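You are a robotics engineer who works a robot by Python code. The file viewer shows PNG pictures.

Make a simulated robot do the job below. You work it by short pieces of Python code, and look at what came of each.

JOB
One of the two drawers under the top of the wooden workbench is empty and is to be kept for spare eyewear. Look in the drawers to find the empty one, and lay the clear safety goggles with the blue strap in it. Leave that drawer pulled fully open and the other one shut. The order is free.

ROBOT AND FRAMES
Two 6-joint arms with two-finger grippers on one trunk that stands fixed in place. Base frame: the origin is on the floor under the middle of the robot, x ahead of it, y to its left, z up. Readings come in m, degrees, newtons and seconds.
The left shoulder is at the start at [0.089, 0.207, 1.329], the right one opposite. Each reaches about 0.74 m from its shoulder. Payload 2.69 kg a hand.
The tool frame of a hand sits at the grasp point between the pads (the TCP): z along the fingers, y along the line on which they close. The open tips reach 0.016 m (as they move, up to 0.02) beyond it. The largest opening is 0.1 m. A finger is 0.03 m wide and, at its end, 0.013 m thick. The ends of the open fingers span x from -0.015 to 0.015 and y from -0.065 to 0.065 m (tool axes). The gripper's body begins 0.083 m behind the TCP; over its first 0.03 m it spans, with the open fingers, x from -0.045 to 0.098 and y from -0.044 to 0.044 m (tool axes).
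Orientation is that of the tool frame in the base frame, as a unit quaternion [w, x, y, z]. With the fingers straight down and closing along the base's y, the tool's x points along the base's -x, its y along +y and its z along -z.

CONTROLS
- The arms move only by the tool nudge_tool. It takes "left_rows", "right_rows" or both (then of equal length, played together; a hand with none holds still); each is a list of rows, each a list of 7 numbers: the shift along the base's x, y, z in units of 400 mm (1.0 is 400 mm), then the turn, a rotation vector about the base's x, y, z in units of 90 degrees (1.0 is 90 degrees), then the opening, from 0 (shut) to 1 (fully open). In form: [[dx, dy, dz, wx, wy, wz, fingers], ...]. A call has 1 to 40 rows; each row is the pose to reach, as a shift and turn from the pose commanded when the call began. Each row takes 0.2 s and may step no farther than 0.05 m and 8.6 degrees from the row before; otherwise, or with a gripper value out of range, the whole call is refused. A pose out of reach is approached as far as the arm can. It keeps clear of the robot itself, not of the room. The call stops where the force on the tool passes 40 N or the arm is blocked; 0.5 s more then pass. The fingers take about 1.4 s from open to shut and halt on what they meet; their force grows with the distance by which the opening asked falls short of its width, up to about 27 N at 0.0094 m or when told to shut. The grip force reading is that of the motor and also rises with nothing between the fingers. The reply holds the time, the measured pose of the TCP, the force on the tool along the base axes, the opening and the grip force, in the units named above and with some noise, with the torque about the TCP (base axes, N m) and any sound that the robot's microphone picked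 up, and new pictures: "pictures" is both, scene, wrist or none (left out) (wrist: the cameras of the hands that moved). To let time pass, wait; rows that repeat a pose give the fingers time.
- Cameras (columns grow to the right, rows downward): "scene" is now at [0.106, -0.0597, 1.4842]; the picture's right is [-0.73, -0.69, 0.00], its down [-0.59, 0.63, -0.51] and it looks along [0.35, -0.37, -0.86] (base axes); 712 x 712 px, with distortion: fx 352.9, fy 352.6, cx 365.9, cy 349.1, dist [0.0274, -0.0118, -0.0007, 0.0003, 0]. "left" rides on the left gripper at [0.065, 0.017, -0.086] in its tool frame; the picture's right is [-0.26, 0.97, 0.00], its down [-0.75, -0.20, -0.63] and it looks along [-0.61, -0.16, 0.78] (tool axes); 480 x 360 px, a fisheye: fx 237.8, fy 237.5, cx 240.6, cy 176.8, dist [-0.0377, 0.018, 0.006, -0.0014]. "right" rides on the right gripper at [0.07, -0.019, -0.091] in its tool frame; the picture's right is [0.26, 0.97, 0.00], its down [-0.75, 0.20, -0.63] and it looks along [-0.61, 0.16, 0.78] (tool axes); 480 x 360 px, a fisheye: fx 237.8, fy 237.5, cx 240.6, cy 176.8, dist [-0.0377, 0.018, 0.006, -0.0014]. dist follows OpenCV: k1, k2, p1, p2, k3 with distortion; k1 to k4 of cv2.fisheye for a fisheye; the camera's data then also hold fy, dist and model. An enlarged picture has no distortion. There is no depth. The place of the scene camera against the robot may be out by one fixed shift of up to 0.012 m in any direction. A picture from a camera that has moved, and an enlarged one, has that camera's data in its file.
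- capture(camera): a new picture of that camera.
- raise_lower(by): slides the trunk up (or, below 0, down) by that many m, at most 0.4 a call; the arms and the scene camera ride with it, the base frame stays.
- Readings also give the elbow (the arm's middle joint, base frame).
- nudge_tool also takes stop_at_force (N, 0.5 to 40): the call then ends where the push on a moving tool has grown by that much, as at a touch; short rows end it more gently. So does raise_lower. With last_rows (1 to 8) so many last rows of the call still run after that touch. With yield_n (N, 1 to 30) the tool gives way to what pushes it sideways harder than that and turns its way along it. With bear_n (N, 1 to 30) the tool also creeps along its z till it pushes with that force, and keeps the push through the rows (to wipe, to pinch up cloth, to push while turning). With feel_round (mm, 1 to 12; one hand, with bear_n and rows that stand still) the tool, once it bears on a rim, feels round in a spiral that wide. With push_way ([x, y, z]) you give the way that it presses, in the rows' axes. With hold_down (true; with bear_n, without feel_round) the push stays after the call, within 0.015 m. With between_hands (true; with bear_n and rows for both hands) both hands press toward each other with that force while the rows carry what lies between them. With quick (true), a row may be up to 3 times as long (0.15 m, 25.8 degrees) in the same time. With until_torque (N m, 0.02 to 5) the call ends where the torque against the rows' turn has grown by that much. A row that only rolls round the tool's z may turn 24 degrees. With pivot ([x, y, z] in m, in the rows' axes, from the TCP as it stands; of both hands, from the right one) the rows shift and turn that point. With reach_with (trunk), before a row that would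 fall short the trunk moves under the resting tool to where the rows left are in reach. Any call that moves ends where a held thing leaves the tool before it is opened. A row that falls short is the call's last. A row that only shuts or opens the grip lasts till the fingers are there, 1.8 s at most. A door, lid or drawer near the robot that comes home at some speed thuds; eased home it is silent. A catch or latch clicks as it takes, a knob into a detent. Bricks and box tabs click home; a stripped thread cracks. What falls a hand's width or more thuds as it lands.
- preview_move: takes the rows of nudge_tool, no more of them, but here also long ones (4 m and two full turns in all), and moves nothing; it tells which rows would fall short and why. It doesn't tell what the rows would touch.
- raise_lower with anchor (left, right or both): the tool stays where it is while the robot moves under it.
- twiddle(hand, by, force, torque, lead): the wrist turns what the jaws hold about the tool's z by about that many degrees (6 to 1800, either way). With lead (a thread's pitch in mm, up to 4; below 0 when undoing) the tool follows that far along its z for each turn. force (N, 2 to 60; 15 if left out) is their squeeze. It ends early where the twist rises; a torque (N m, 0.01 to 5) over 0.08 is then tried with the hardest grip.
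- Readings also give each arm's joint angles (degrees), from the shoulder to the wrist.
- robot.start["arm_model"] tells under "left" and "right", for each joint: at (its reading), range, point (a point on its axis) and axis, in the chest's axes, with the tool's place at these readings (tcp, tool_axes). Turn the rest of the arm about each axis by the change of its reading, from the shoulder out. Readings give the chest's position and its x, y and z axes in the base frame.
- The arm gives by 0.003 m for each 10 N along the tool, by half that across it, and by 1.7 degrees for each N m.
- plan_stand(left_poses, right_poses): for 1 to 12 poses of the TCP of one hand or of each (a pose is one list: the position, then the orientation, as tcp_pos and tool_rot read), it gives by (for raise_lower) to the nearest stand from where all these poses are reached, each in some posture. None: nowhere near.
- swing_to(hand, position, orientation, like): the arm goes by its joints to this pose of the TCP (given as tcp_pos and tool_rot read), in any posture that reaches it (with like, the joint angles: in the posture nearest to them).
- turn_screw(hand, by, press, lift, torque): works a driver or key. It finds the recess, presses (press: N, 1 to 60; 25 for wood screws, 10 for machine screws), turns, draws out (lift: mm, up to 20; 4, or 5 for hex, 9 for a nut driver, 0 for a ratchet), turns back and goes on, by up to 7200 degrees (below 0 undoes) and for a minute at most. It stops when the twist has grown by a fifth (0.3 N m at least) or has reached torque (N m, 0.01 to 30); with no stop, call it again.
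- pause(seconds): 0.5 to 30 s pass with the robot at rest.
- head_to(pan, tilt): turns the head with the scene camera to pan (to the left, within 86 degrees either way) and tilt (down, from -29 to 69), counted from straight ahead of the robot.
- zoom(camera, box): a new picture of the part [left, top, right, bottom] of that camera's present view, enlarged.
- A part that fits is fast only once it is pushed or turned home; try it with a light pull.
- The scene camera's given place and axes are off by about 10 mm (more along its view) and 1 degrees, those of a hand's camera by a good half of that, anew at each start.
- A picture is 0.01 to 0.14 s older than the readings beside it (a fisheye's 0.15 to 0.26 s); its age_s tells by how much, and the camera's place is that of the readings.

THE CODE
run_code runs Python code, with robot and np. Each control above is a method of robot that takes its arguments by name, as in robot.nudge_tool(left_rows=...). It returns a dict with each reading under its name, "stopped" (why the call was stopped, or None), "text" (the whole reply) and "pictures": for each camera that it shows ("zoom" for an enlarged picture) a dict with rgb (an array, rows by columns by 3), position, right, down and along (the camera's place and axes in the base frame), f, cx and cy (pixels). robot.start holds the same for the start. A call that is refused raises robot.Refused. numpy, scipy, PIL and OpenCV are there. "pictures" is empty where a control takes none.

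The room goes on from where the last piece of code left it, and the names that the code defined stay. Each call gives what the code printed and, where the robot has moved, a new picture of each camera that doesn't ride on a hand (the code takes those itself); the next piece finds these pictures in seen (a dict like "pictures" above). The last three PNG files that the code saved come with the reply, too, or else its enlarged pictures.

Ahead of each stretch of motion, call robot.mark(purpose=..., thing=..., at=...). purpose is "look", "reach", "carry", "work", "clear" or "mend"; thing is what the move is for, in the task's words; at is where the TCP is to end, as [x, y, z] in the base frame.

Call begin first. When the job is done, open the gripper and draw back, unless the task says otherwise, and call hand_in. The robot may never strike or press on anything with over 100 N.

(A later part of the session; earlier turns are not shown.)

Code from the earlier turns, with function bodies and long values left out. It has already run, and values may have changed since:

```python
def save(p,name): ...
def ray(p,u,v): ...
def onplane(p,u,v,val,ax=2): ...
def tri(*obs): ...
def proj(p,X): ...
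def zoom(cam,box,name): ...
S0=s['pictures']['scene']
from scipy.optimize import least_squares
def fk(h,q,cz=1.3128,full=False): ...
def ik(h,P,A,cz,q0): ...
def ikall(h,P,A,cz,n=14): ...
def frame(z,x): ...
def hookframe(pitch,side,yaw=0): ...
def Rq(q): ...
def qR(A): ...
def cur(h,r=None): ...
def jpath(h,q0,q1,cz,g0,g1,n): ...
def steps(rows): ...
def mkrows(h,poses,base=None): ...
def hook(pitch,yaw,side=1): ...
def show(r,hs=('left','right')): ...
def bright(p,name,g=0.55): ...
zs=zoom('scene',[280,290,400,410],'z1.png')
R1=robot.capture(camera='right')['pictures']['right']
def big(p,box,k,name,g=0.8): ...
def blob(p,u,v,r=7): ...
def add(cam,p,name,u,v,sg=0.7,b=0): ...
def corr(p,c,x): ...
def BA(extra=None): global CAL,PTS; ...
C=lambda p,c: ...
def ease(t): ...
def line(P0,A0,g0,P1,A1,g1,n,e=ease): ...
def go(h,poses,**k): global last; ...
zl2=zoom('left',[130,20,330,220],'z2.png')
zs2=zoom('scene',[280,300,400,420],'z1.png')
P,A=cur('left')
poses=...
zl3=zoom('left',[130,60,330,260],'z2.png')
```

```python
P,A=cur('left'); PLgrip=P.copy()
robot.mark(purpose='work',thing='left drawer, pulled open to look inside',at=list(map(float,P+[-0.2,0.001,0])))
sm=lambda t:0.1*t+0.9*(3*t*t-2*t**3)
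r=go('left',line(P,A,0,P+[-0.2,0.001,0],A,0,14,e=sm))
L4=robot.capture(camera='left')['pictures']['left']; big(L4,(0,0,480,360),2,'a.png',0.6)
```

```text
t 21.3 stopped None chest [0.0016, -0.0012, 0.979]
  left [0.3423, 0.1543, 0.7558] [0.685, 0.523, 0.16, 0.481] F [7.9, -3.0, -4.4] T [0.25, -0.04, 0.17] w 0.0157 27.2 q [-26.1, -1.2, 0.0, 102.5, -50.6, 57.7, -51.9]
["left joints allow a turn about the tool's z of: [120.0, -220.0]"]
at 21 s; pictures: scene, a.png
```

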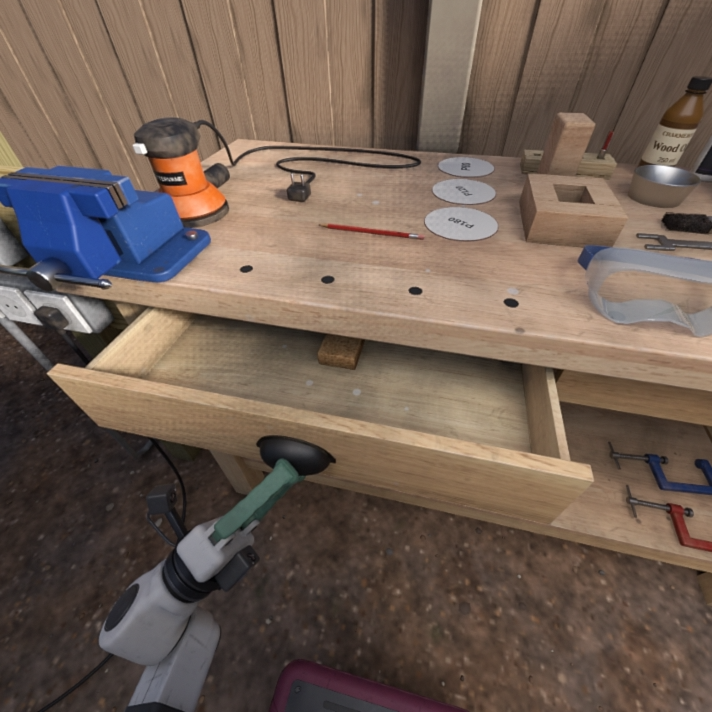

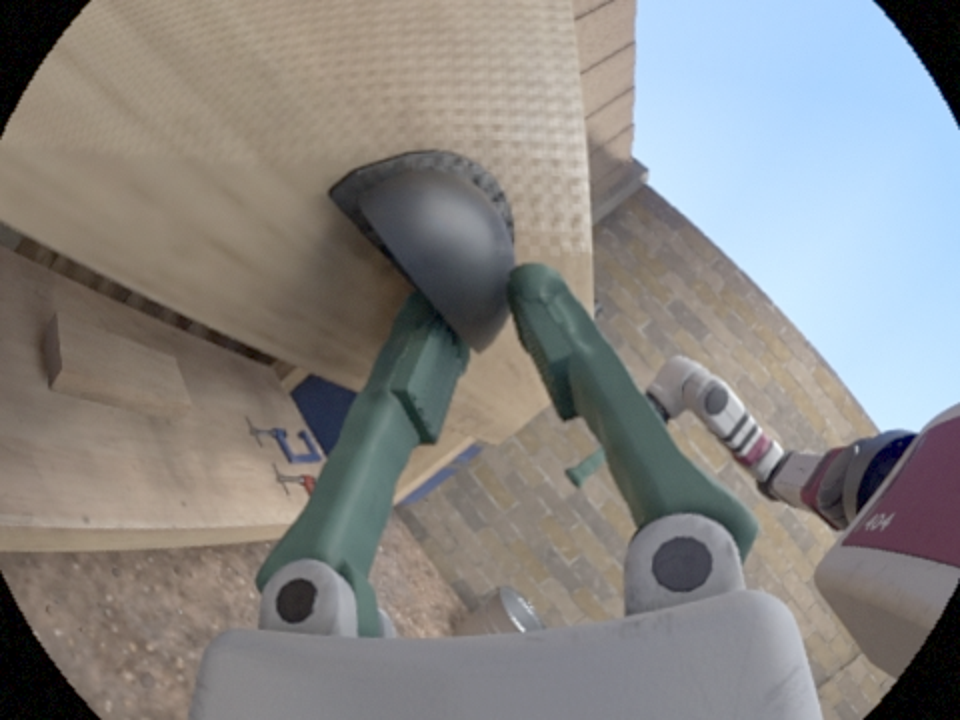

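```python
S4=seen['scene']
z=zoom('scene',[280,290,400,410],'z1.png')
z_=zoom('scene',[60,130,600,670],'z2.png')
S4C=C(S4,'S')
print(onplane(S4C,318,362,0.72),onplane(S4C,355,369,0.72), 'front corners',onplane(S4C,48,373,0.825),onplane(S4C,593,479,0.825),onplane(S4C,591,465,0.825))
print('side top',onplane(S4C,546,372,0.815),onplane(S4C,553,372,0.815),'floor/side',onplane(S4C,529,440,0.72),onplane(S4C,524,370,0.72))
```

```text
[0.558 0.187 0.72 ] [0.556 0.123 0.72 ] front corners [0.381 0.466 0.825] [ 0.378 -0.158  0.825] [ 0.393 -0.16   0.825]
side top [ 0.521 -0.138  0.815] [ 0.523 -0.146  0.815] floor/side [ 0.48  -0.143  0.72 ] [ 0.612 -0.148  0.72 ]
at 21 s; pictures: z1.png, z2.png
```

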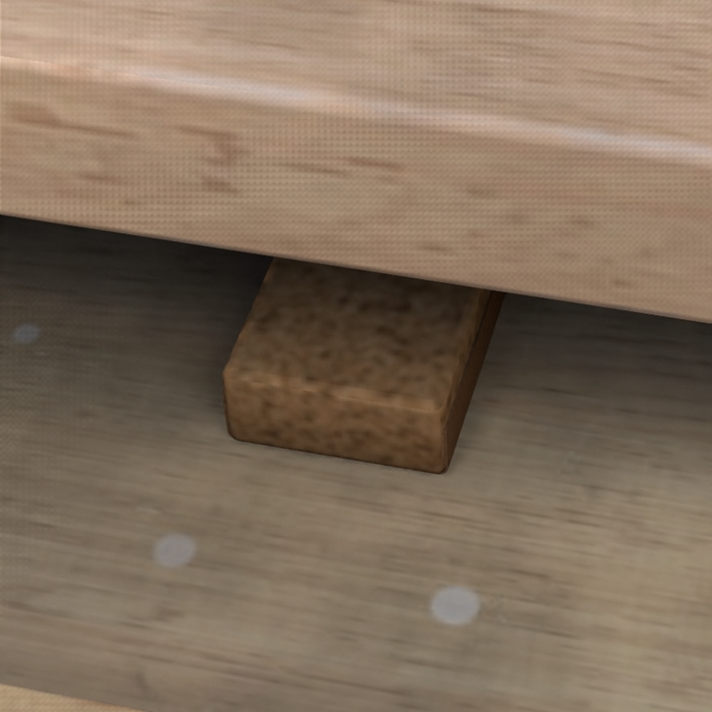

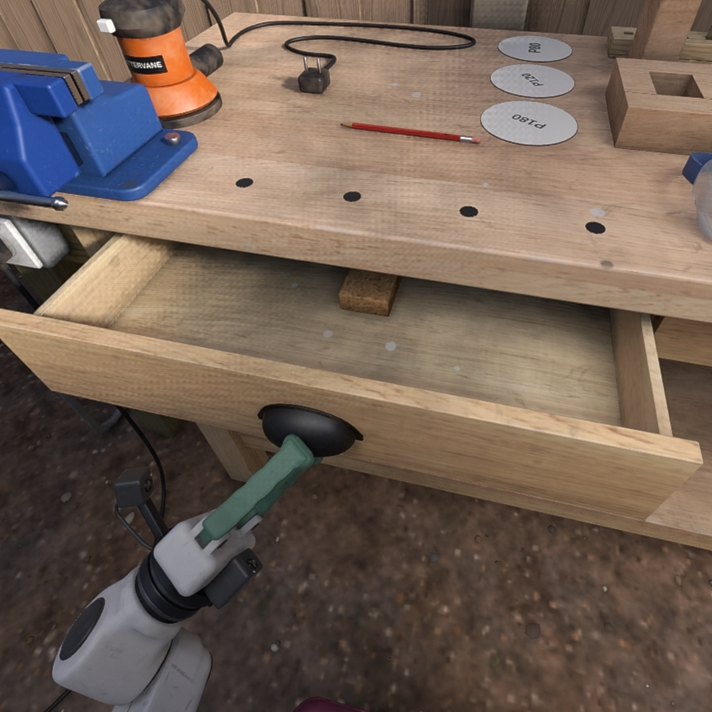

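```python
P,A=cur('left')
robot.mark(purpose='work',thing='left drawer, pushed shut',at=list(map(float,PLgrip)))
r=go('left',line(P,A,0,P+[0.192,-0.001,0],A,0,13,e=sm))
if r['stopped'] is None:
    P,A=cur('left')
    r=go('left',line(P,A,0,P+[0.02,0,0],A,0,5,e=lambda t:t),stop_at_force=8)
zl5=zoom('left',[130,60,330,260],'z2.png'); big(zl5,(0,0,480,480),2,'z2.png',0.5)
zs5=zoom('scene',[280,300,400,420],'z1.png')
```

```text
t 24.2 stopped None chest [0.0001, -0.0001, 0.9798]
  left [0.5267, 0.1531, 0.7553] [0.688, 0.522, 0.156, 0.479] F [-8.9, -1.2, -3.8] T [0.31, -0.01, -0.08] w 0.0157 26.9 q [9.1, 4.8, 0.0, 71.3, -41.7, 49.8, -56.7]
["left joints allow a turn about the tool's z of: [110.0, -230.0]"]
t 25.6 stopped stopped in row 4 (left hand): the force on the tool changed by as much as was asked; the commanded pose now lies on the row's line, as far along as the tool got chest [-0.0001, 0.0001, 0.9799]
  left [0.5353, 0.1539, 0.7562] [0.688, 0.522, 0.155, 0.48] F [-1.8, 1.0, 0.6] T [0.1, -0.1, 0.06] w 0.0157 27.3 q [11.0, 5.0, 0.0, 68.8, -40.8, 50.2, -57.7]
["left joints allow a turn about the tool's z of: [110.0, -230.0]", 'heard: click', "stopped in row 4 (left hand): the force on the tool changed by as much as was asked; the commanded pose now lies on the row's line, as far along as the tool got"]
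at 26 s; pictures: scene, z2.png, z1.png
```

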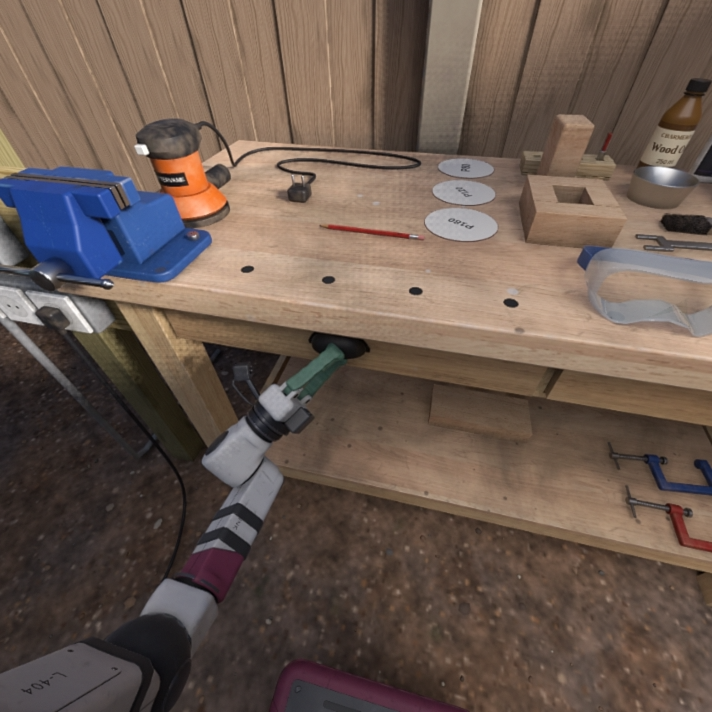

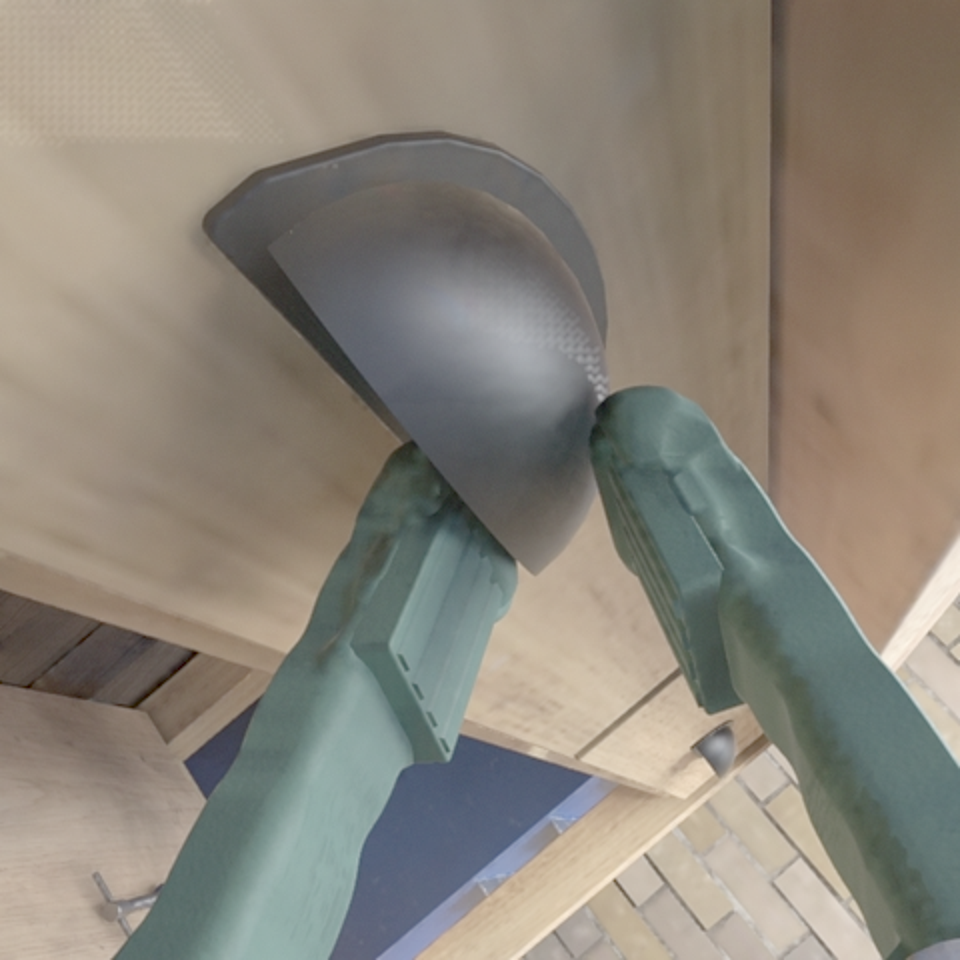

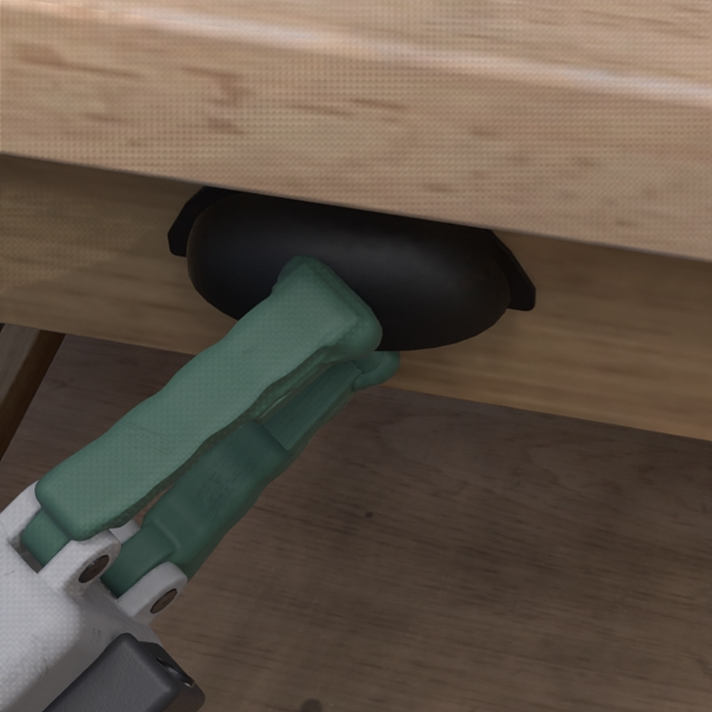

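```python
P,A=cur('left')
robot.mark(purpose='clear',thing='pull of the left drawer',at=[0.39,0.19,0.72])
P1=P+[-0.003,0,-0.003]
poses=[(P,A,0.45),(P1,A,0.45)]+line(P1,A,.45,[0.39,0.19,0.72],A,.45,6)
r=go('left',poses)
robot.mark(purpose='look',thing='right drawer of the workbench',at=list(map(float,cur('right')[0])))
r=robot.head_to(pan=-42,tilt=45); last=r
S5=r['pictures']['scene']
uv=proj(C(S5,'S'),[0.567,-0.49,0.76])[0]; print(uv)
zs6=zoom('scene',[int(uv[0]-60),int(uv[1]-60),int(uv[0]+60),int(uv[1]+60)],'z1.png')
uv=proj(C(S5,'S'),[0.6,-0.22,0.91])[0]; print(uv)
zg=zoom('scene',[int(uv[0]-80),int(uv[1]-80),int(uv[0]+80),int(uv[1]+80)],'z2.png')
```

```text
t 28.3 stopped None chest [-0.0, -0.0001, 0.9798]
  left [0.3903, 0.1899, 0.7204] [0.687, 0.523, 0.155, 0.48] F [-0.1, 0.3, -0.6] T [-0.02, 0.0, 0.02] w 0.045 0.1 q [-14.8, 6.6, 0.0, 86.2, -39.6, 59.6, -59.0]
["left joints allow a turn about the tool's z of: [110.0, -230.0]"]
[376.662 282.407]
[213.654 255.32 ]
at 30 s; pictures: scene, z1.png, z2.png
```

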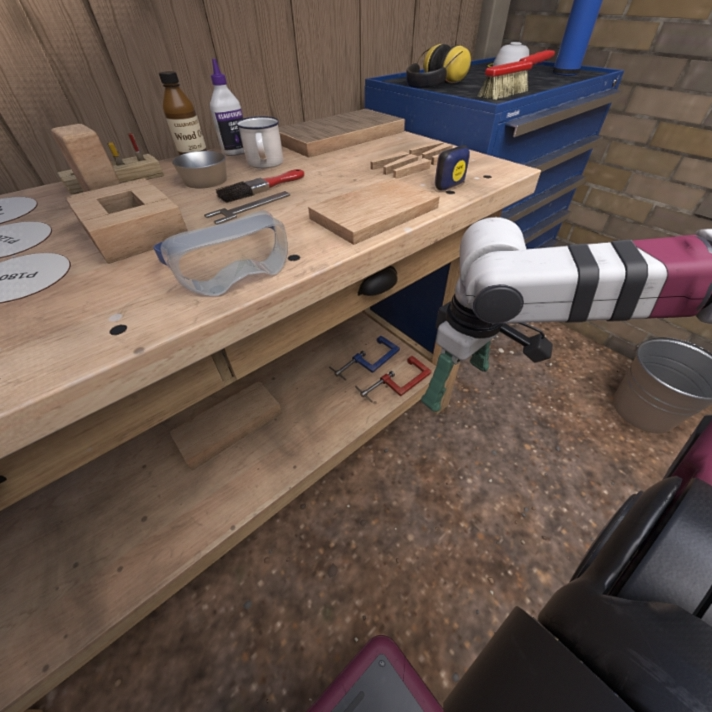

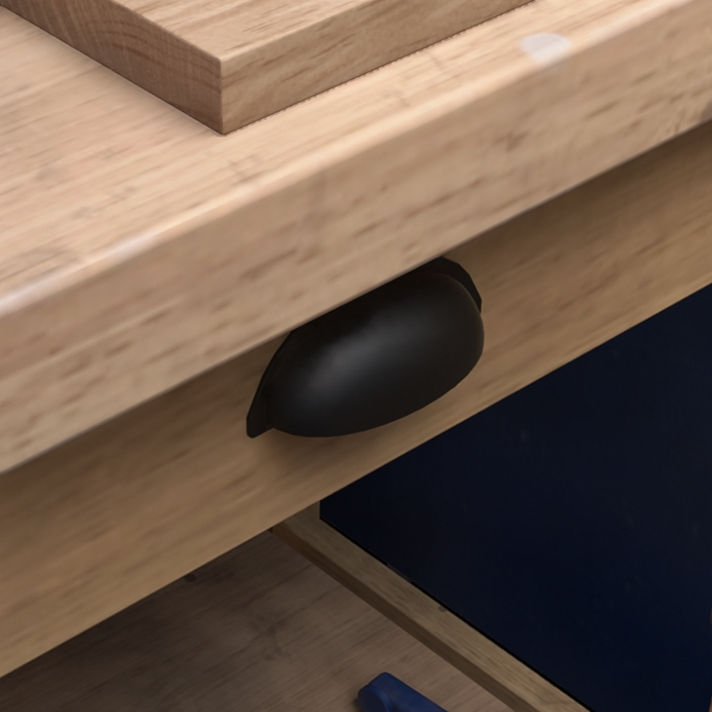

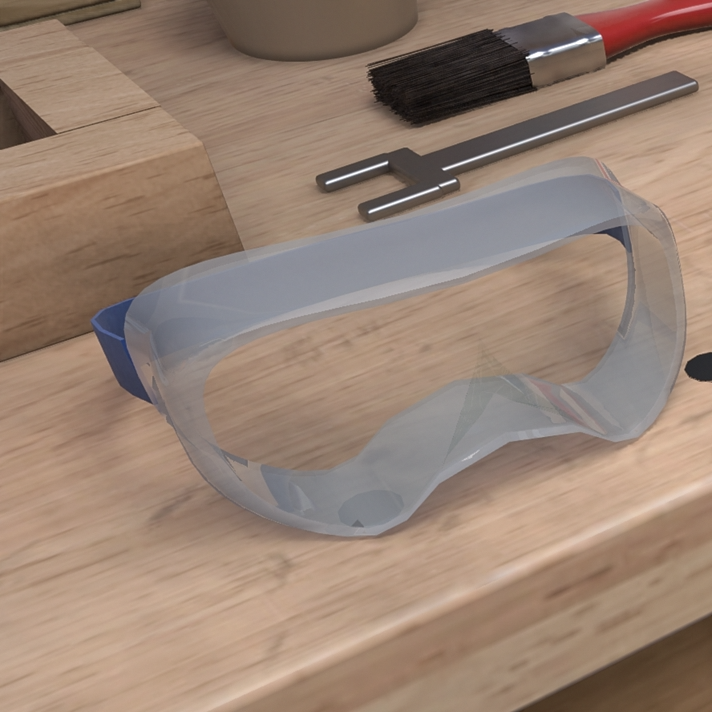

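```python
zs6C=C(zs6,'S')
print('plate corner',onplane(zs6C,250,437,0.7516),onplane(zs6C,250,437,0.567,0),tri((zs6C,250,437),(C(R1,'R'),179,314)))
for uv in [(272,429),(320,436),(380,426),(440,397),(478,360)]: print('lip',onplane(zs6C,*uv,0.7545).round(4).tolist())
for uv in [(187,320),(215,367),(280,396),(345,407),(420,406),(480,391),(509,360)]: print('lip left',onplane(C(zs,'S'),*uv,0.7545).round(4).tolist())
print('gap',onplane(C(S5,'S'),221,386,0.707),onplane(C(S5,'S'),237,377,0.707))
qR0=np.array(last['right_joint angles']); cz=last['chest position'][2]
for side in (1,-1):
  for yaw in (0,-15):
    A=hook(30,yaw,side)
    for q1 in ikall('right',[0.5,-0.49,0.752],A,cz,10):
        poses=jpath('right',qR0,q1,cz,1,0.47,24)
        pp=np.array([p[0] for p in poses])
        poses+=[(np.array([x,-0.49,0.757]),A,0.2) for x in [0.54,0.5,0.45,0.4,0.35,0.3,0.25,0.2,0.15,0.1]]
        print(side,yaw,q1.round(0),steps(mkrows('right',poses[:24])),pp.min(0),pp.max(0),robot.preview_move(right_rows=mkrows('right',poses))['text'][:150])
for c in (1.15,1.25):
  for side in (1,-1):
    for P in ([0.57,-0.23,0.93],[0.38,-0.42,0.78]):
        print(c,side,P,[q.round(0).tolist() for q in ikall('right',P,hook(-90,0,side),c,12)])
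```

```text
plate corner [ 0.567 -0.442  0.752] [ 0.567 -0.442  0.752] (array([ 0.567, -0.441,  0.751]), [0.0007, 0.0007])
lip [0.5625, -0.4475, 0.7545]
lip [0.5495, -0.4565, 0.7545]
lip [0.5406, -0.4744, 0.7545]
lip [0.539, -0.4997, 0.7545]
lip [0.5455, -0.5237, 0.7545]
lip left [0.564, 0.1972, 0.7545]
lip left [0.5483, 0.184, 0.7545]
lip left [0.5417, 0.1638, 0.7545]
lip left [0.5414, 0.1458, 0.7545]
lip left [0.546, 0.1265, 0.7545]
lip left [0.5546, 0.1122, 0.7545]
lip left [0.5675, 0.1071, 0.7545]
gap [ 0.577 -0.155  0.707] [ 0.578 -0.184  0.707]
1 0 [   8.   45.    0.   46. -160.  -60.  -58.] (np.float64(0.0414), np.float64(14.22)) [ 0.334 -0.688  0.752] [ 0.5   -0.441  0.986] right hand would fall short: row 25 (row 25: joint 4 at its end (1 is at the shoulder); short by 0.011 m and 0.0 degrees; another posture of the arm r
1 0 [  7.  32.   0.  56.  17.  54. 109.] (np.float64(0.0264), np.float64(9.1)) [ 0.332 -0.561  0.748] [ 0.533 -0.422  0.808] every row is in reach
1 -15 [   4.   40.    0.   56. -141.  -50.  -77.] (np.float64(0.0361), np.float64(13.92)) [ 0.333 -0.67   0.752] [ 0.5   -0.437  0.932] every row is in reach
1 -15 [ 2. 28.  0. 78. 46. 39. 80.] (np.float64(0.0212), np.float64(8.34)) [ 0.328 -0.499  0.743] [ 0.533 -0.411  0.782] every row is in reach
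-1 0 [  7.  32.   0.  56.  17.  54. -71.] (np.float64(0.0264), np.float64(8.5)) [ 0.332 -0.561  0.748] [ 0.533 -0.422  0.808] every row is in reach
-1 0 [   8.   45.    0.   45. -160.  -60.  122.] (np.float64(0.0414), np.float64(11.04)) [ 0.334 -0.688  0.752] [ 0.5   -0.441  0.987] right hand would fall short: row 25 (row 25: joint 4 at its end (1 is at the shoulder); short by 0.008 m and 0.0 degrees; another posture of the arm r
-1 -15 [   4.   40.    0.   56. -141.  -51.  104.] (np.float64(0.0362), np.float64(9.59)) [ 0.333 -0.67   0.752] [ 0.5   -0.437  0.932] every row is in reach
-1 -15 [   2.   28.    0.   78.   45.   39. -100.] (np.float64(0.0212), np.float64(8.64)) [ 0.328 -0.499  0.743] [ 0.533 -0.411  0.782] every row is in reach
1.15 1 [0.57, -0.23, 0.93] [[60.0, 26.0, 0.0, 53.0, -157.0, 114.0, -88.0]]
1.15 1 [0.38, -0.42, 0.78] [[10.0, 53.0, 0.0, 81.0, -128.0, 94.0, -94.0], [9.0, 39.0, 0.0, 103.0, 41.0, -108.0, 101.0]]
1.15 -1 [0.57, -0.23, 0.93] [[60.0, 26.0, 0.0, 53.0, -157.0, 114.0, 92.0]]
1.15 -1 [0.38, -0.42, 0.78] [[10.0, 53.0, 0.0, 81.0, -128.0, 94.0, 86.0], [9.0, 39.0, 0.0, 103.0, 41.0, -108.0, -79.0]]
1.25 1 [0.57, -0.23, 0.93] [[54.0, 22.0, 0.0, 44.0, -160.0, 99.0, -91.0], [53.0, 8.0, 0.0, 54.0, 12.0, -105.0, 100.0]]
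1.25 1 [0.38, -0.42, 0.78] [[11.0, 42.0, 0.0, 63.0, -138.0, 80.0, -104.0], [9.0, 28.0, 0.0, 81.0, 28.0, -91.0, 89.0]]
1.25 -1 [0.57, -0.23, 0.93] [[54.0, 22.0, 0.0, 44.0, -160.0, 99.0, 89.0], [53.0, 8.0, 0.0, 54.0, 12.0, -105.0, -80.0]]
1.25 -1 [0.38, -0.42, 0.78] [[11.0, 42.0, 0.0, 63.0, -138.0, 80.0, 76.0], [9.0, 28.0, 0.0, 81.0, 28.0, -91.0, -91.0]]
at 30 s; pictures: scene
```

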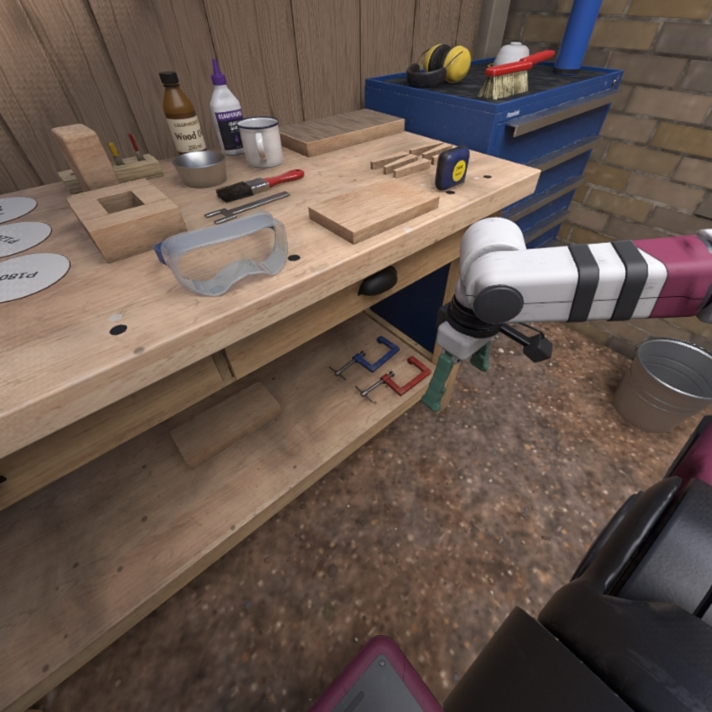

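```python
def wpath(h,q0,q1,cz,posfn,A1,g0,g1,n,wfn):
    """wrist joints blend in joint space, TCP follows posfn(t)"""
    q=np.array(q0,float); out=[]; qs=[]
    for i in range(1,n+1):
        t=i/n; w=wfn(t); q=q.copy(); q[4:]=np.array(q0)[4:]*(1-w)+np.array(q1)[4:]*w
        Pt=posfn(t)
        def f(x):
            qq=q.copy(); qq[[0,1,3]]=x; return fk(h,qq,cz)[0]-Pt
        rr=least_squares(f,q[[0,1,3]],x_scale=50); q[[0,1,3]]=rr.x
        P,A=fk(h,q,cz); out.append((P,A,g0+(g1-g0)*w)); qs.append(q)
    out[-1]=(posfn(1.0),A1,g1)
    return out,np.array(qs)
AR=hook(30,-8,1); Ppre=np.array([0.50,-0.492,0.752])
q1,e=ik('right',Ppre,AR,cz,[5,30,0,66,30,46,95])
P,A=cur('right')
poses,qs=wpath('right',qR0,q1,cz,lambda t:P+(Ppre-P)*ease(t),AR,1,0.47,26,lambda t:0.65*t+0.35*(3*t*t-2*t**3))
rows=mkrows('right',poses); print(steps(rows))
for (p_,a_,g_),q in zip(poses,qs): print(p_,a_[:,2],q.round(0),fk('right',q,cz,True)[2][5])
pv=robot.preview_move(right_rows=mkrows('right',poses+[(np.array([0.56,-0.49,0.757]),AR,0.2),(np.array([0.15,-0.49,0.757]),AR,0.2)])); print(pv['text'])
if 'every row' in pv['text'] and steps(rows)[1]<8.55:
    robot.mark(purpose='reach',thing='pull of the right drawer',at=[0.536,-0.492,0.757])
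    r=go('right',poses)
    zr1=zoom('right',[150,20,350,220],'z2.png'); big(zr1,(0,0,480,480),2,'z2.png',0.5)
    zs7=zoom('scene',[316,222,436,342],'z1.png')
```

```text
(np.float64(0.0101), np.float64(16.37))
[ 0.318 -0.423  0.749] [ 0.028 -0.009 -1.   ] [-12.  96.   0. 132.  86. -76.  40.] [ 0.312 -0.421  0.954]
[ 0.322 -0.425  0.749] [ 0.06  -0.02  -0.998] [-14.  98.   0. 132.  84. -72.  42.] [ 0.31  -0.421  0.953]
[ 0.327 -0.427  0.749] [ 0.094 -0.029 -0.995] [-16. 100.   0. 132.  82. -68.  44.] [ 0.308 -0.421  0.953]
[ 0.333 -0.429  0.749] [ 0.13  -0.036 -0.991] [-19. 102.   0. 132.  80. -64.  46.] [ 0.306 -0.421  0.952]
[ 0.339 -0.431  0.749] [ 0.168 -0.041 -0.985] [-21. 104.   0. 132.  78. -59.  48.] [ 0.305 -0.423  0.951]
[ 0.346 -0.434  0.749] [ 0.206 -0.043 -0.977] [-23. 106.   0. 131.  76. -55.  50.] [ 0.304 -0.425  0.95 ]
[ 0.354 -0.437  0.749] [ 0.246 -0.043 -0.968] [-26. 108.   0. 131.  74. -50.  52.] [ 0.303 -0.428  0.948]
[ 0.362 -0.44   0.75 ] [ 0.285 -0.04  -0.958] [-29. 110.   0. 129.  71. -44.  55.] [ 0.304 -0.432  0.946]
[ 0.371 -0.443  0.75 ] [ 0.326 -0.032 -0.945] [-31. 112.   0. 128.  69. -39.  57.] [ 0.304 -0.436  0.943]
[ 0.38  -0.446  0.75 ] [ 0.368 -0.018 -0.93 ] [-34. 113.   0. 126.  66. -34.  59.] [ 0.304 -0.443  0.94 ]
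[ 0.389 -0.45   0.75 ] [ 0.417  0.007 -0.909] [-36. 114.   0. 124.  64. -28.  62.] [ 0.303 -0.451  0.936]
[ 0.398 -0.453  0.75 ] [ 0.488  0.054 -0.871] [-37. 111.   0. 122.  61. -23.  65.] [ 0.298 -0.464  0.929]
[ 0.408 -0.457  0.75 ] [ 0.604  0.13  -0.786] [-36. 103.   0. 120.  59. -17.  67.] [ 0.284 -0.484  0.912]
[ 0.417 -0.461  0.751] [ 0.743  0.195 -0.641] [-33.  90.   0. 117.  56. -12.  70.] [ 0.265 -0.501  0.882]
[ 0.426 -0.464  0.751] [ 0.86   0.215 -0.462] [-29.  78.   0. 114.  54.  -6.  72.] [ 0.25  -0.508  0.845]
[ 0.435 -0.468  0.751] [ 0.94   0.193 -0.282] [-26.  67.   0. 110.  51.  -1.  75.] [ 0.243 -0.507  0.809]
[ 0.444 -0.471  0.751] [ 0.982  0.145 -0.122] [-22.  58.   0. 107.  49.   5.  77.] [ 0.243 -0.501  0.776]
[ 0.453 -0.474  0.751] [0.996 0.088 0.013] [-19.  51.   0. 103.  46.  10.  80.] [ 0.249 -0.492  0.748]
[ 0.461 -0.477  0.751] [0.992 0.032 0.124] [-15.  45.   0.  99.  44.  15.  82.] [ 0.258 -0.484  0.726]
[ 0.469 -0.48   0.751] [ 0.977 -0.018  0.214] [-12.  41.   0.  94.  41.  20.  84.] [ 0.269 -0.477  0.708]
[ 0.476 -0.483  0.752] [ 0.956 -0.058  0.287] [-9. 37.  0. 90. 39. 25. 87.] [ 0.28  -0.471  0.693]
[ 0.482 -0.485  0.752] [ 0.934 -0.09   0.347] [-6. 35.  0. 85. 37. 30. 89.] [ 0.291 -0.467  0.681]
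[ 0.488 -0.487  0.752] [ 0.911 -0.112  0.396] [-3. 33.  0. 81. 35. 34. 91.] [ 0.301 -0.464  0.671]
[ 0.493 -0.489  0.752] [ 0.891 -0.127  0.436] [-0. 32.  0. 76. 33. 38. 92.] [ 0.31  -0.463  0.663]
[ 0.497 -0.491  0.752] [ 0.873 -0.136  0.469] [ 2. 31.  0. 72. 32. 41. 94.] [ 0.318 -0.463  0.656]
[ 0.5   -0.492  0.752] [ 0.858 -0.139  0.495] [ 4. 30.  0. 68. 30. 45. 96.] [ 0.324 -0.463  0.651]
every row is in reach
at 30 s; pictures: scene
```

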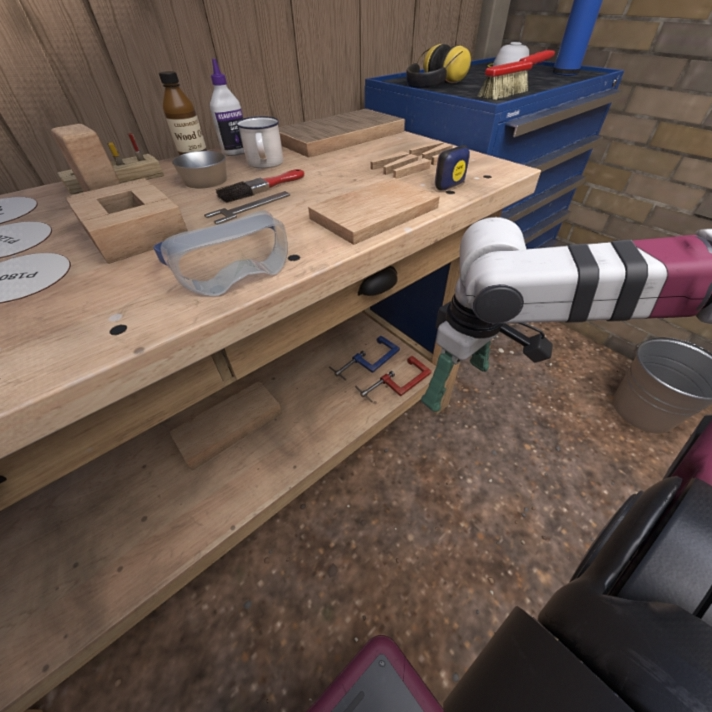

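```python
def bpath(h,q0,q1,cz,bump,g0,g1,n):
    out=[]
    for i in range(1,n+1):
        t=i/n; t=0.6*t+0.4*(3*t*t-2*t**3)
        P,A=fk(h,np.array(q0)*(1-t)+np.array(q1)*t+np.array(bump)*4*t*(1-t),cz); out.append((P,A,g0+(g1-g0)*t))
    return out
poses=bpath('right',qR0,q1,cz,[-14,0,0,12,0,0,0],1,0.47,26); poses[-1]=(Ppre,AR,0.47)
rows=mkrows('right',poses); print(steps(rows)); pp=np.array([p[0] for p in poses]); print(pp.T)
pv=robot.preview_move(right_rows=mkrows('right',poses+[(np.array([0.56,-0.49,0.757]),AR,0.2),(np.array([0.15,-0.49,0.757]),AR,0.2)])); print(pv['text'])
if 'every row' in pv['text'] and steps(rows)[1]<8.55 and pp[:,0].max()<0.505 and pp[pp[:,0]>0.45,2].max()<0.78:
    robot.mark(purpose='reach',thing='pull of the right drawer',at=[0.536,-0.492,0.757])
    r=go('right',poses)
    zr1=zoom('right',[150,20,350,220],'z2.png'); big(zr1,(0,0,480,480),2,'z2.png',0.5)
    zs7=zoom('scene',[316,222,436,342],'z1.png')
```

```text
(np.float64(0.016), np.float64(7.51))
[[ 0.322  0.329  0.339  0.349  0.36   0.373  0.386  0.4    0.413  0.426  0.439  0.449  0.459  0.466  0.472  0.476  0.48   0.482  0.484  0.485  0.487
   0.489  0.491  0.494  0.497  0.5  ]
 [-0.416 -0.411 -0.406 -0.402 -0.398 -0.397 -0.397 -0.399 -0.404 -0.411 -0.42  -0.431 -0.443 -0.455 -0.468 -0.479 -0.49  -0.498 -0.504 -0.508 -0.51
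  -0.51  -0.507 -0.503 -0.498 -0.492]
 [ 0.742  0.734  0.727  0.721  0.716  0.713  0.711  0.711  0.713  0.716  0.72   0.725  0.73   0.736  0.741  0.746  0.749  0.752  0.754  0.755  0.755
   0.755  0.754  0.754  0.753  0.752]]
every row is in reach
t 35.6 stopped None chest [-0.0001, -0.0002, 0.98]
  right [0.4995, -0.492, 0.7515] [0.635, 0.396, 0.311, 0.586] F [-0.1, 0.5, 0.8] T [0.02, 0.03, -0.01] w 0.0464 0.1 q [3.7, 30.1, 0.0, 69.1, 30.8, 44.0, 95.0]
["right joints allow a turn about the tool's z of: [70.0, -260.0]"]
at 36 s; pictures: scene, z2.png, z1.png
```

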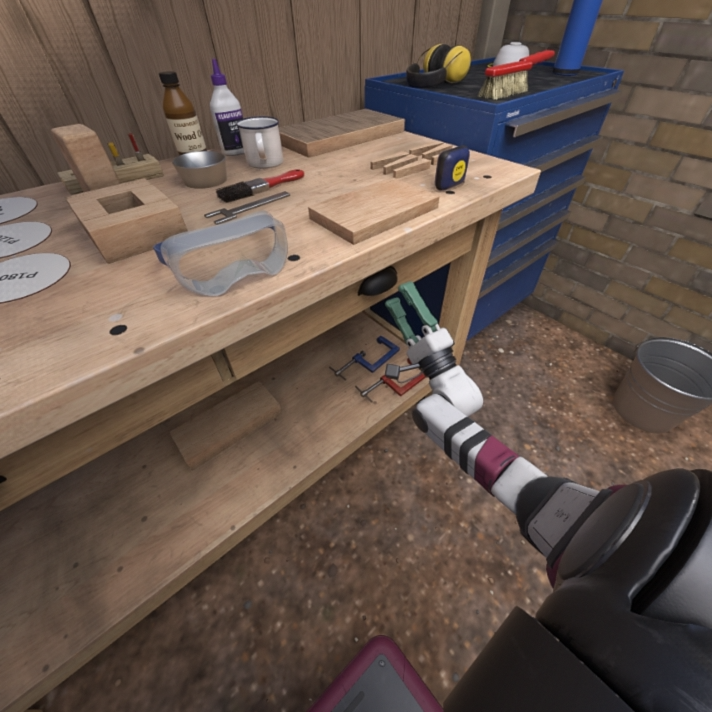

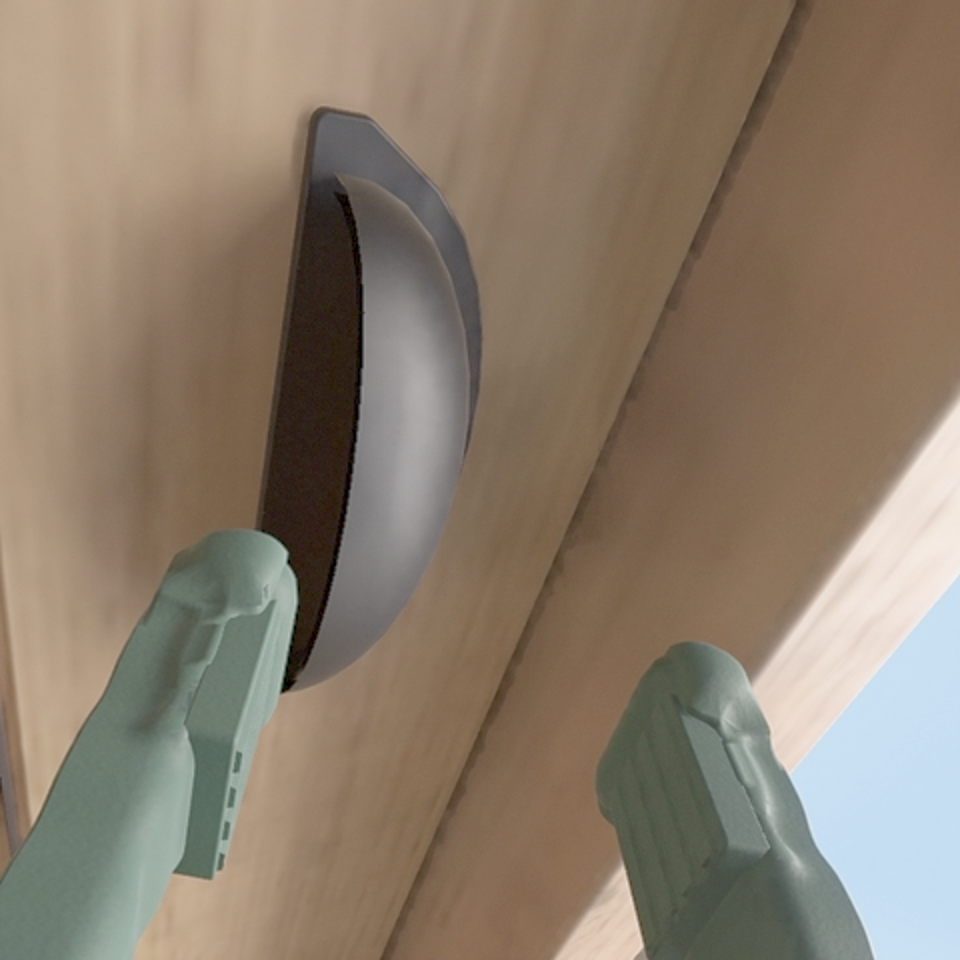

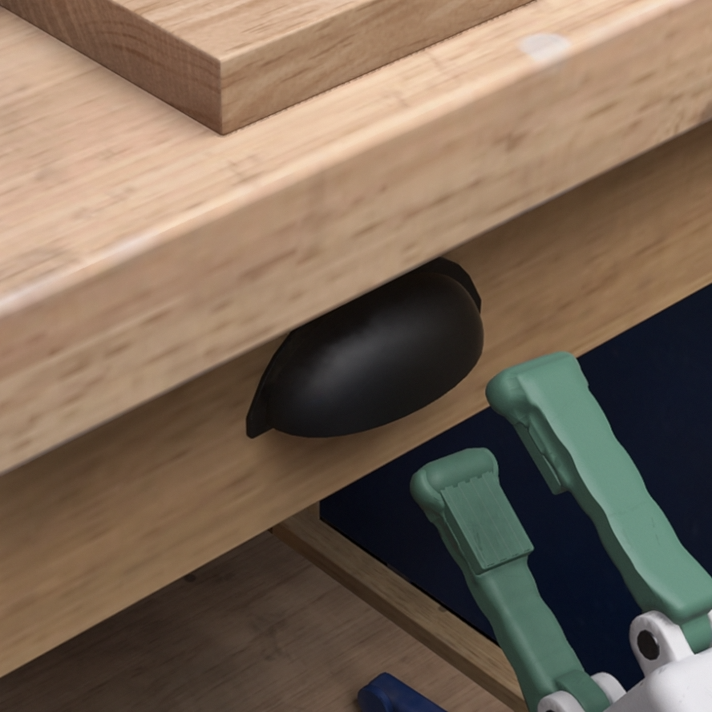

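```python
X,err=tri((zs6C,250,437),(C(zr1,'R'),157,54)); print(X,err)
if np.linalg.norm(X-[0.567,-0.442,0.752])<0.006:
    P,A=cur('right')
    r=go('right',line(P,A,.47,[0.540,-0.491,0.752],A,.47,5,e=lambda t:t),stop_at_force=3)
    P,A=cur('right')
    if abs(P[0]-0.534)<0.005:
        poses=[(P+[dx,0,dz],A,g) for dx,dz,g in [(0,0.003,0.3),(0,0.005,0.15),(0.001,0.007,0),(0.003,0.007,0),(0.004,0.007,0),(0.004,0.007,0)]]
        r=go('right',poses)
    zr2=zoom('right',[150,60,350,260],'z2.png'); big(zr2,(0,0,480,480),2,'z2.png',0.5)
```

```text
[ 0.567 -0.443  0.751] [0.0005, 0.0005]
t 37.9 stopped stopped in row 5 (right hand): the force on the tool changed by as much as was asked; the commanded pose now lies on the row's line, as far along as the tool got chest [-0.0002, -0.0, 0.98]
  right [0.5349, -0.4906, 0.7512] [0.634, 0.396, 0.312, 0.586] F [-0.3, -0.3, 0.7] T [-0.02, 0.03, 0.03] w 0.0464 0.0 q [11.9, 28.8, 0.0, 57.8, 26.3, 46.3, 98.5]
["right joints allow a turn about the tool's z of: [70.0, -270.0]", "stopped in row 5 (right hand): the force on the tool changed by as much as was asked; the commanded pose now lies on the row's line, as far along as the tool got"]
t 39.2 stopped None chest [-0.0003, -0.0002, 0.98]
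  right [0.5362, -0.4895, 0.7582] [0.637, 0.393, 0.309, 0.587] F [-3.8, 1.4, -0.5] T [0.02, -0.21, 0.0] w 0.0134 26.5 q [12.1, 29.0, 0.0, 58.8, 26.9, 45.8, 97.9]
["right joints allow a turn about the tool's z of: [70.0, -270.0]"]
at 39 s; pictures: scene, z2.png
```

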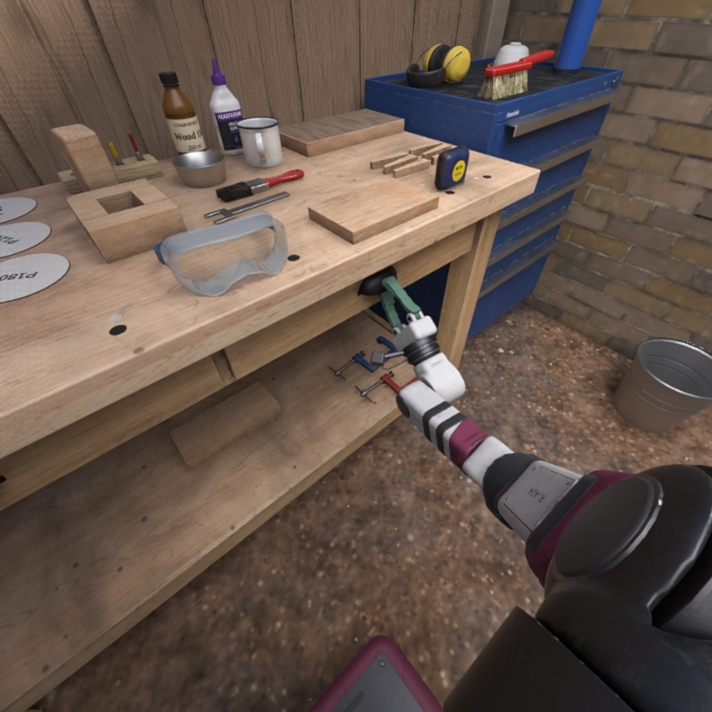

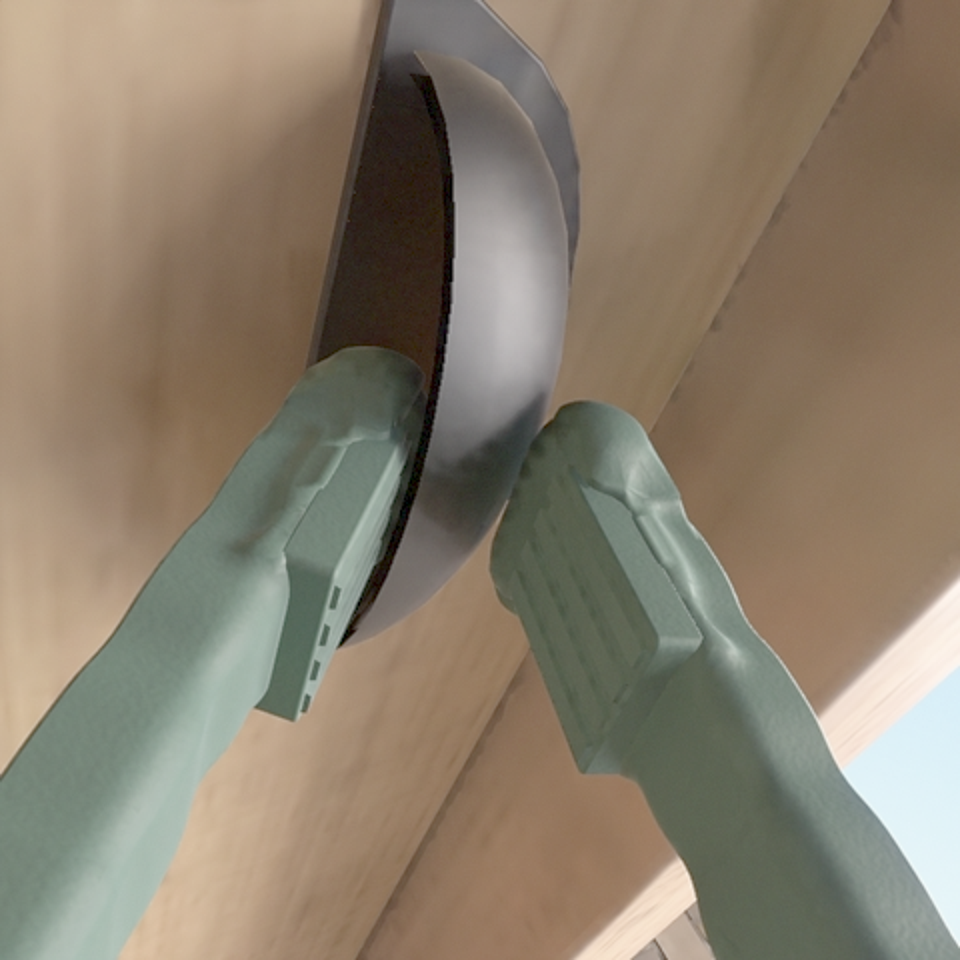

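```python
P,A=cur('right'); PRgrip=P.copy()
robot.mark(purpose='work',thing='right drawer, pulled fully open',at=list(map(float,P+[-0.33,0.001,0])))
r=go('right',line(P,A,0,P+[-0.22,0.001,0],A,0,14,e=lambda t:0.2*t+0.8*(3*t*t-2*t**3)))
if r['stopped'] is None and r['right_force'][0]<16 and r['right_gripper_width']>0.008:
    P,A=cur('right')
    r=go('right',line(P,A,0,P+[-0.15,0.0005,0],A,0,15,e=lambda t:t),stop_at_force=9)
print('travel',PRgrip-cur('right')[0])
zr3=zoom('right',[150,60,350,260],'z2.png'); big(zr3,(0,0,480,480),2,'z2.png',0.6)
```

```text
t 42.5 stopped None chest [0.0004, -0.001, 0.9792]
  right [0.3213, -0.4911, 0.7577] [0.635, 0.395, 0.309, 0.588] F [5.0, 2.1, 0.3] T [0.2, -0.13, 0.13] w 0.0134 26.8 q [-30.8, 36.2, 0.0, 98.4, 41.5, 52.7, 89.3]
["right joints allow a turn about the tool's z of: [80.0, -260.0]"]
t 49.0 stopped None chest [0.0013, -0.0006, 0.9792]
  right [0.1715, -0.4907, 0.7574] [0.634, 0.395, 0.31, 0.588] F [5.3, -3.4, 0.7] T [0.1, -0.18, 0.07] w 0.0134 26.9 q [-51.8, 35.4, 0.0, 97.3, 35.6, 73.2, 98.1]
["right joints allow a turn about the tool's z of: [70.0, -270.0]"]
travel [0.365 0.001 0.001]
at 49 s; pictures: scene, z2.png
```

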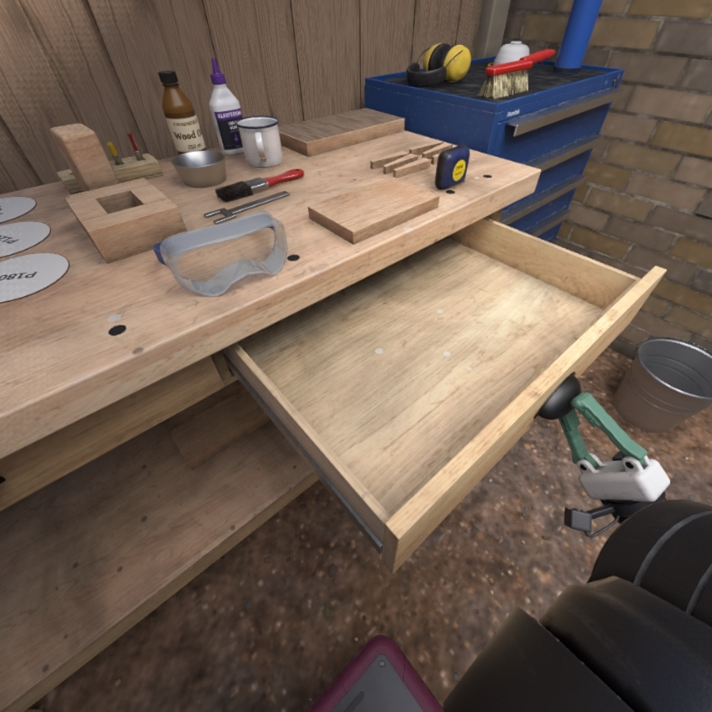

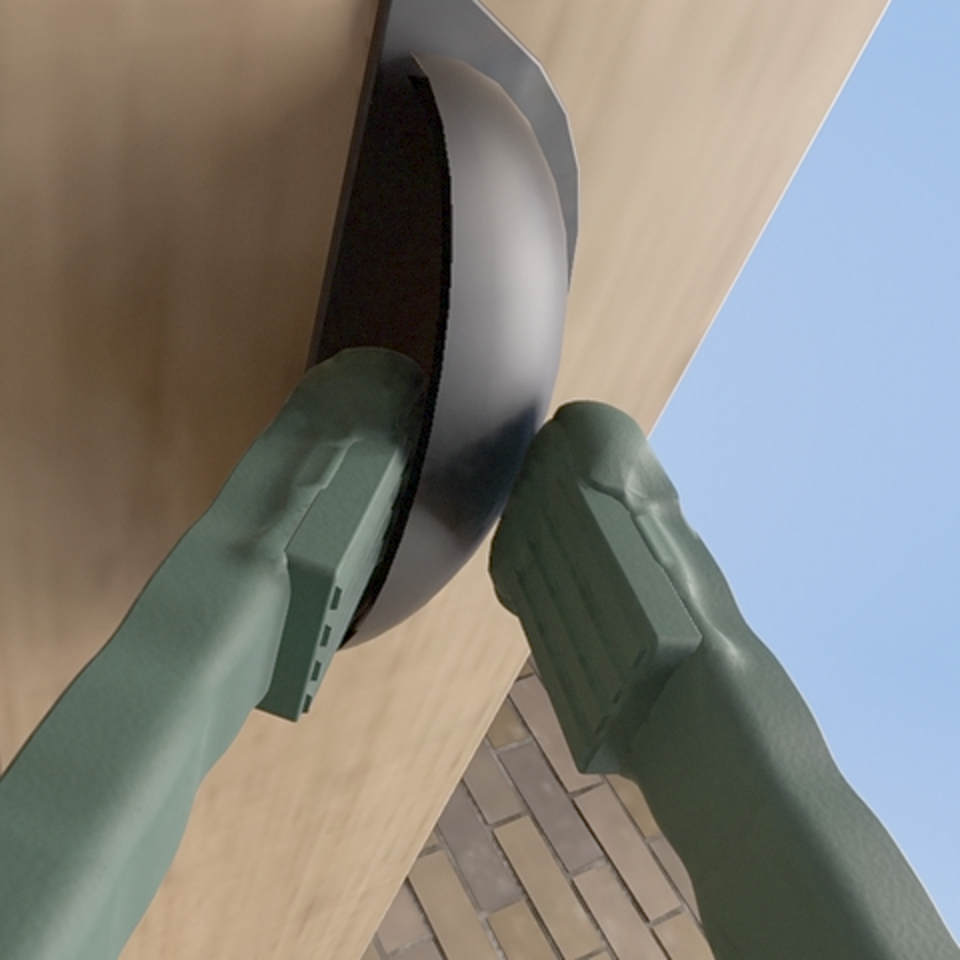

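```python
S6=seen['scene']; S6C=C(S6,'S')
L6=robot.capture(camera='left')['pictures']['left']; big(L6,(0,0,480,360),2,'a.png',0.6)
zb=zoom('scene',[210,170,510,470],'z1.png'); bright(zb,'z1.png',0.55)
print('corners',onplane(S6C,397,539,0.825),onplane(S6C,667,270,0.825),onplane(S6C,385,526,0.825))
print('visible floor to',onplane(S6C,350,288,0.72))
P,A=cur('right')
print(robot.preview_move(right_rows=mkrows('right',[(P+[-d,0,0],A,0) for d in np.arange(0.02,0.21,0.02)]))['text'])
print('robot bits S0',[onplane(S0,*uv,z).round(3).tolist() for uv,z in [((412,492),1.33),((483,408),1.33),((455,555),1.35),((300,690),1.3),((410,590),1.2),((392,573),1.1),((392,573),1.0)]])
```

```text
corners [ 0.206 -0.178  0.825] [ 0.2   -0.805  0.825] [ 0.22  -0.177  0.825]
visible floor to [ 0.631 -0.474  0.72 ]
every row is in reach
robot bits S0 [[0.109, -0.09, 1.33], [0.108, -0.141, 1.33], [0.086, -0.081, 1.35], [0.095, -0.012, 1.3], [0.073, -0.068, 1.2], [0.082, -0.069, 1.1], [0.076, -0.071, 1.0]]
at 49 s; pictures: scene, a.png, z1.png
```

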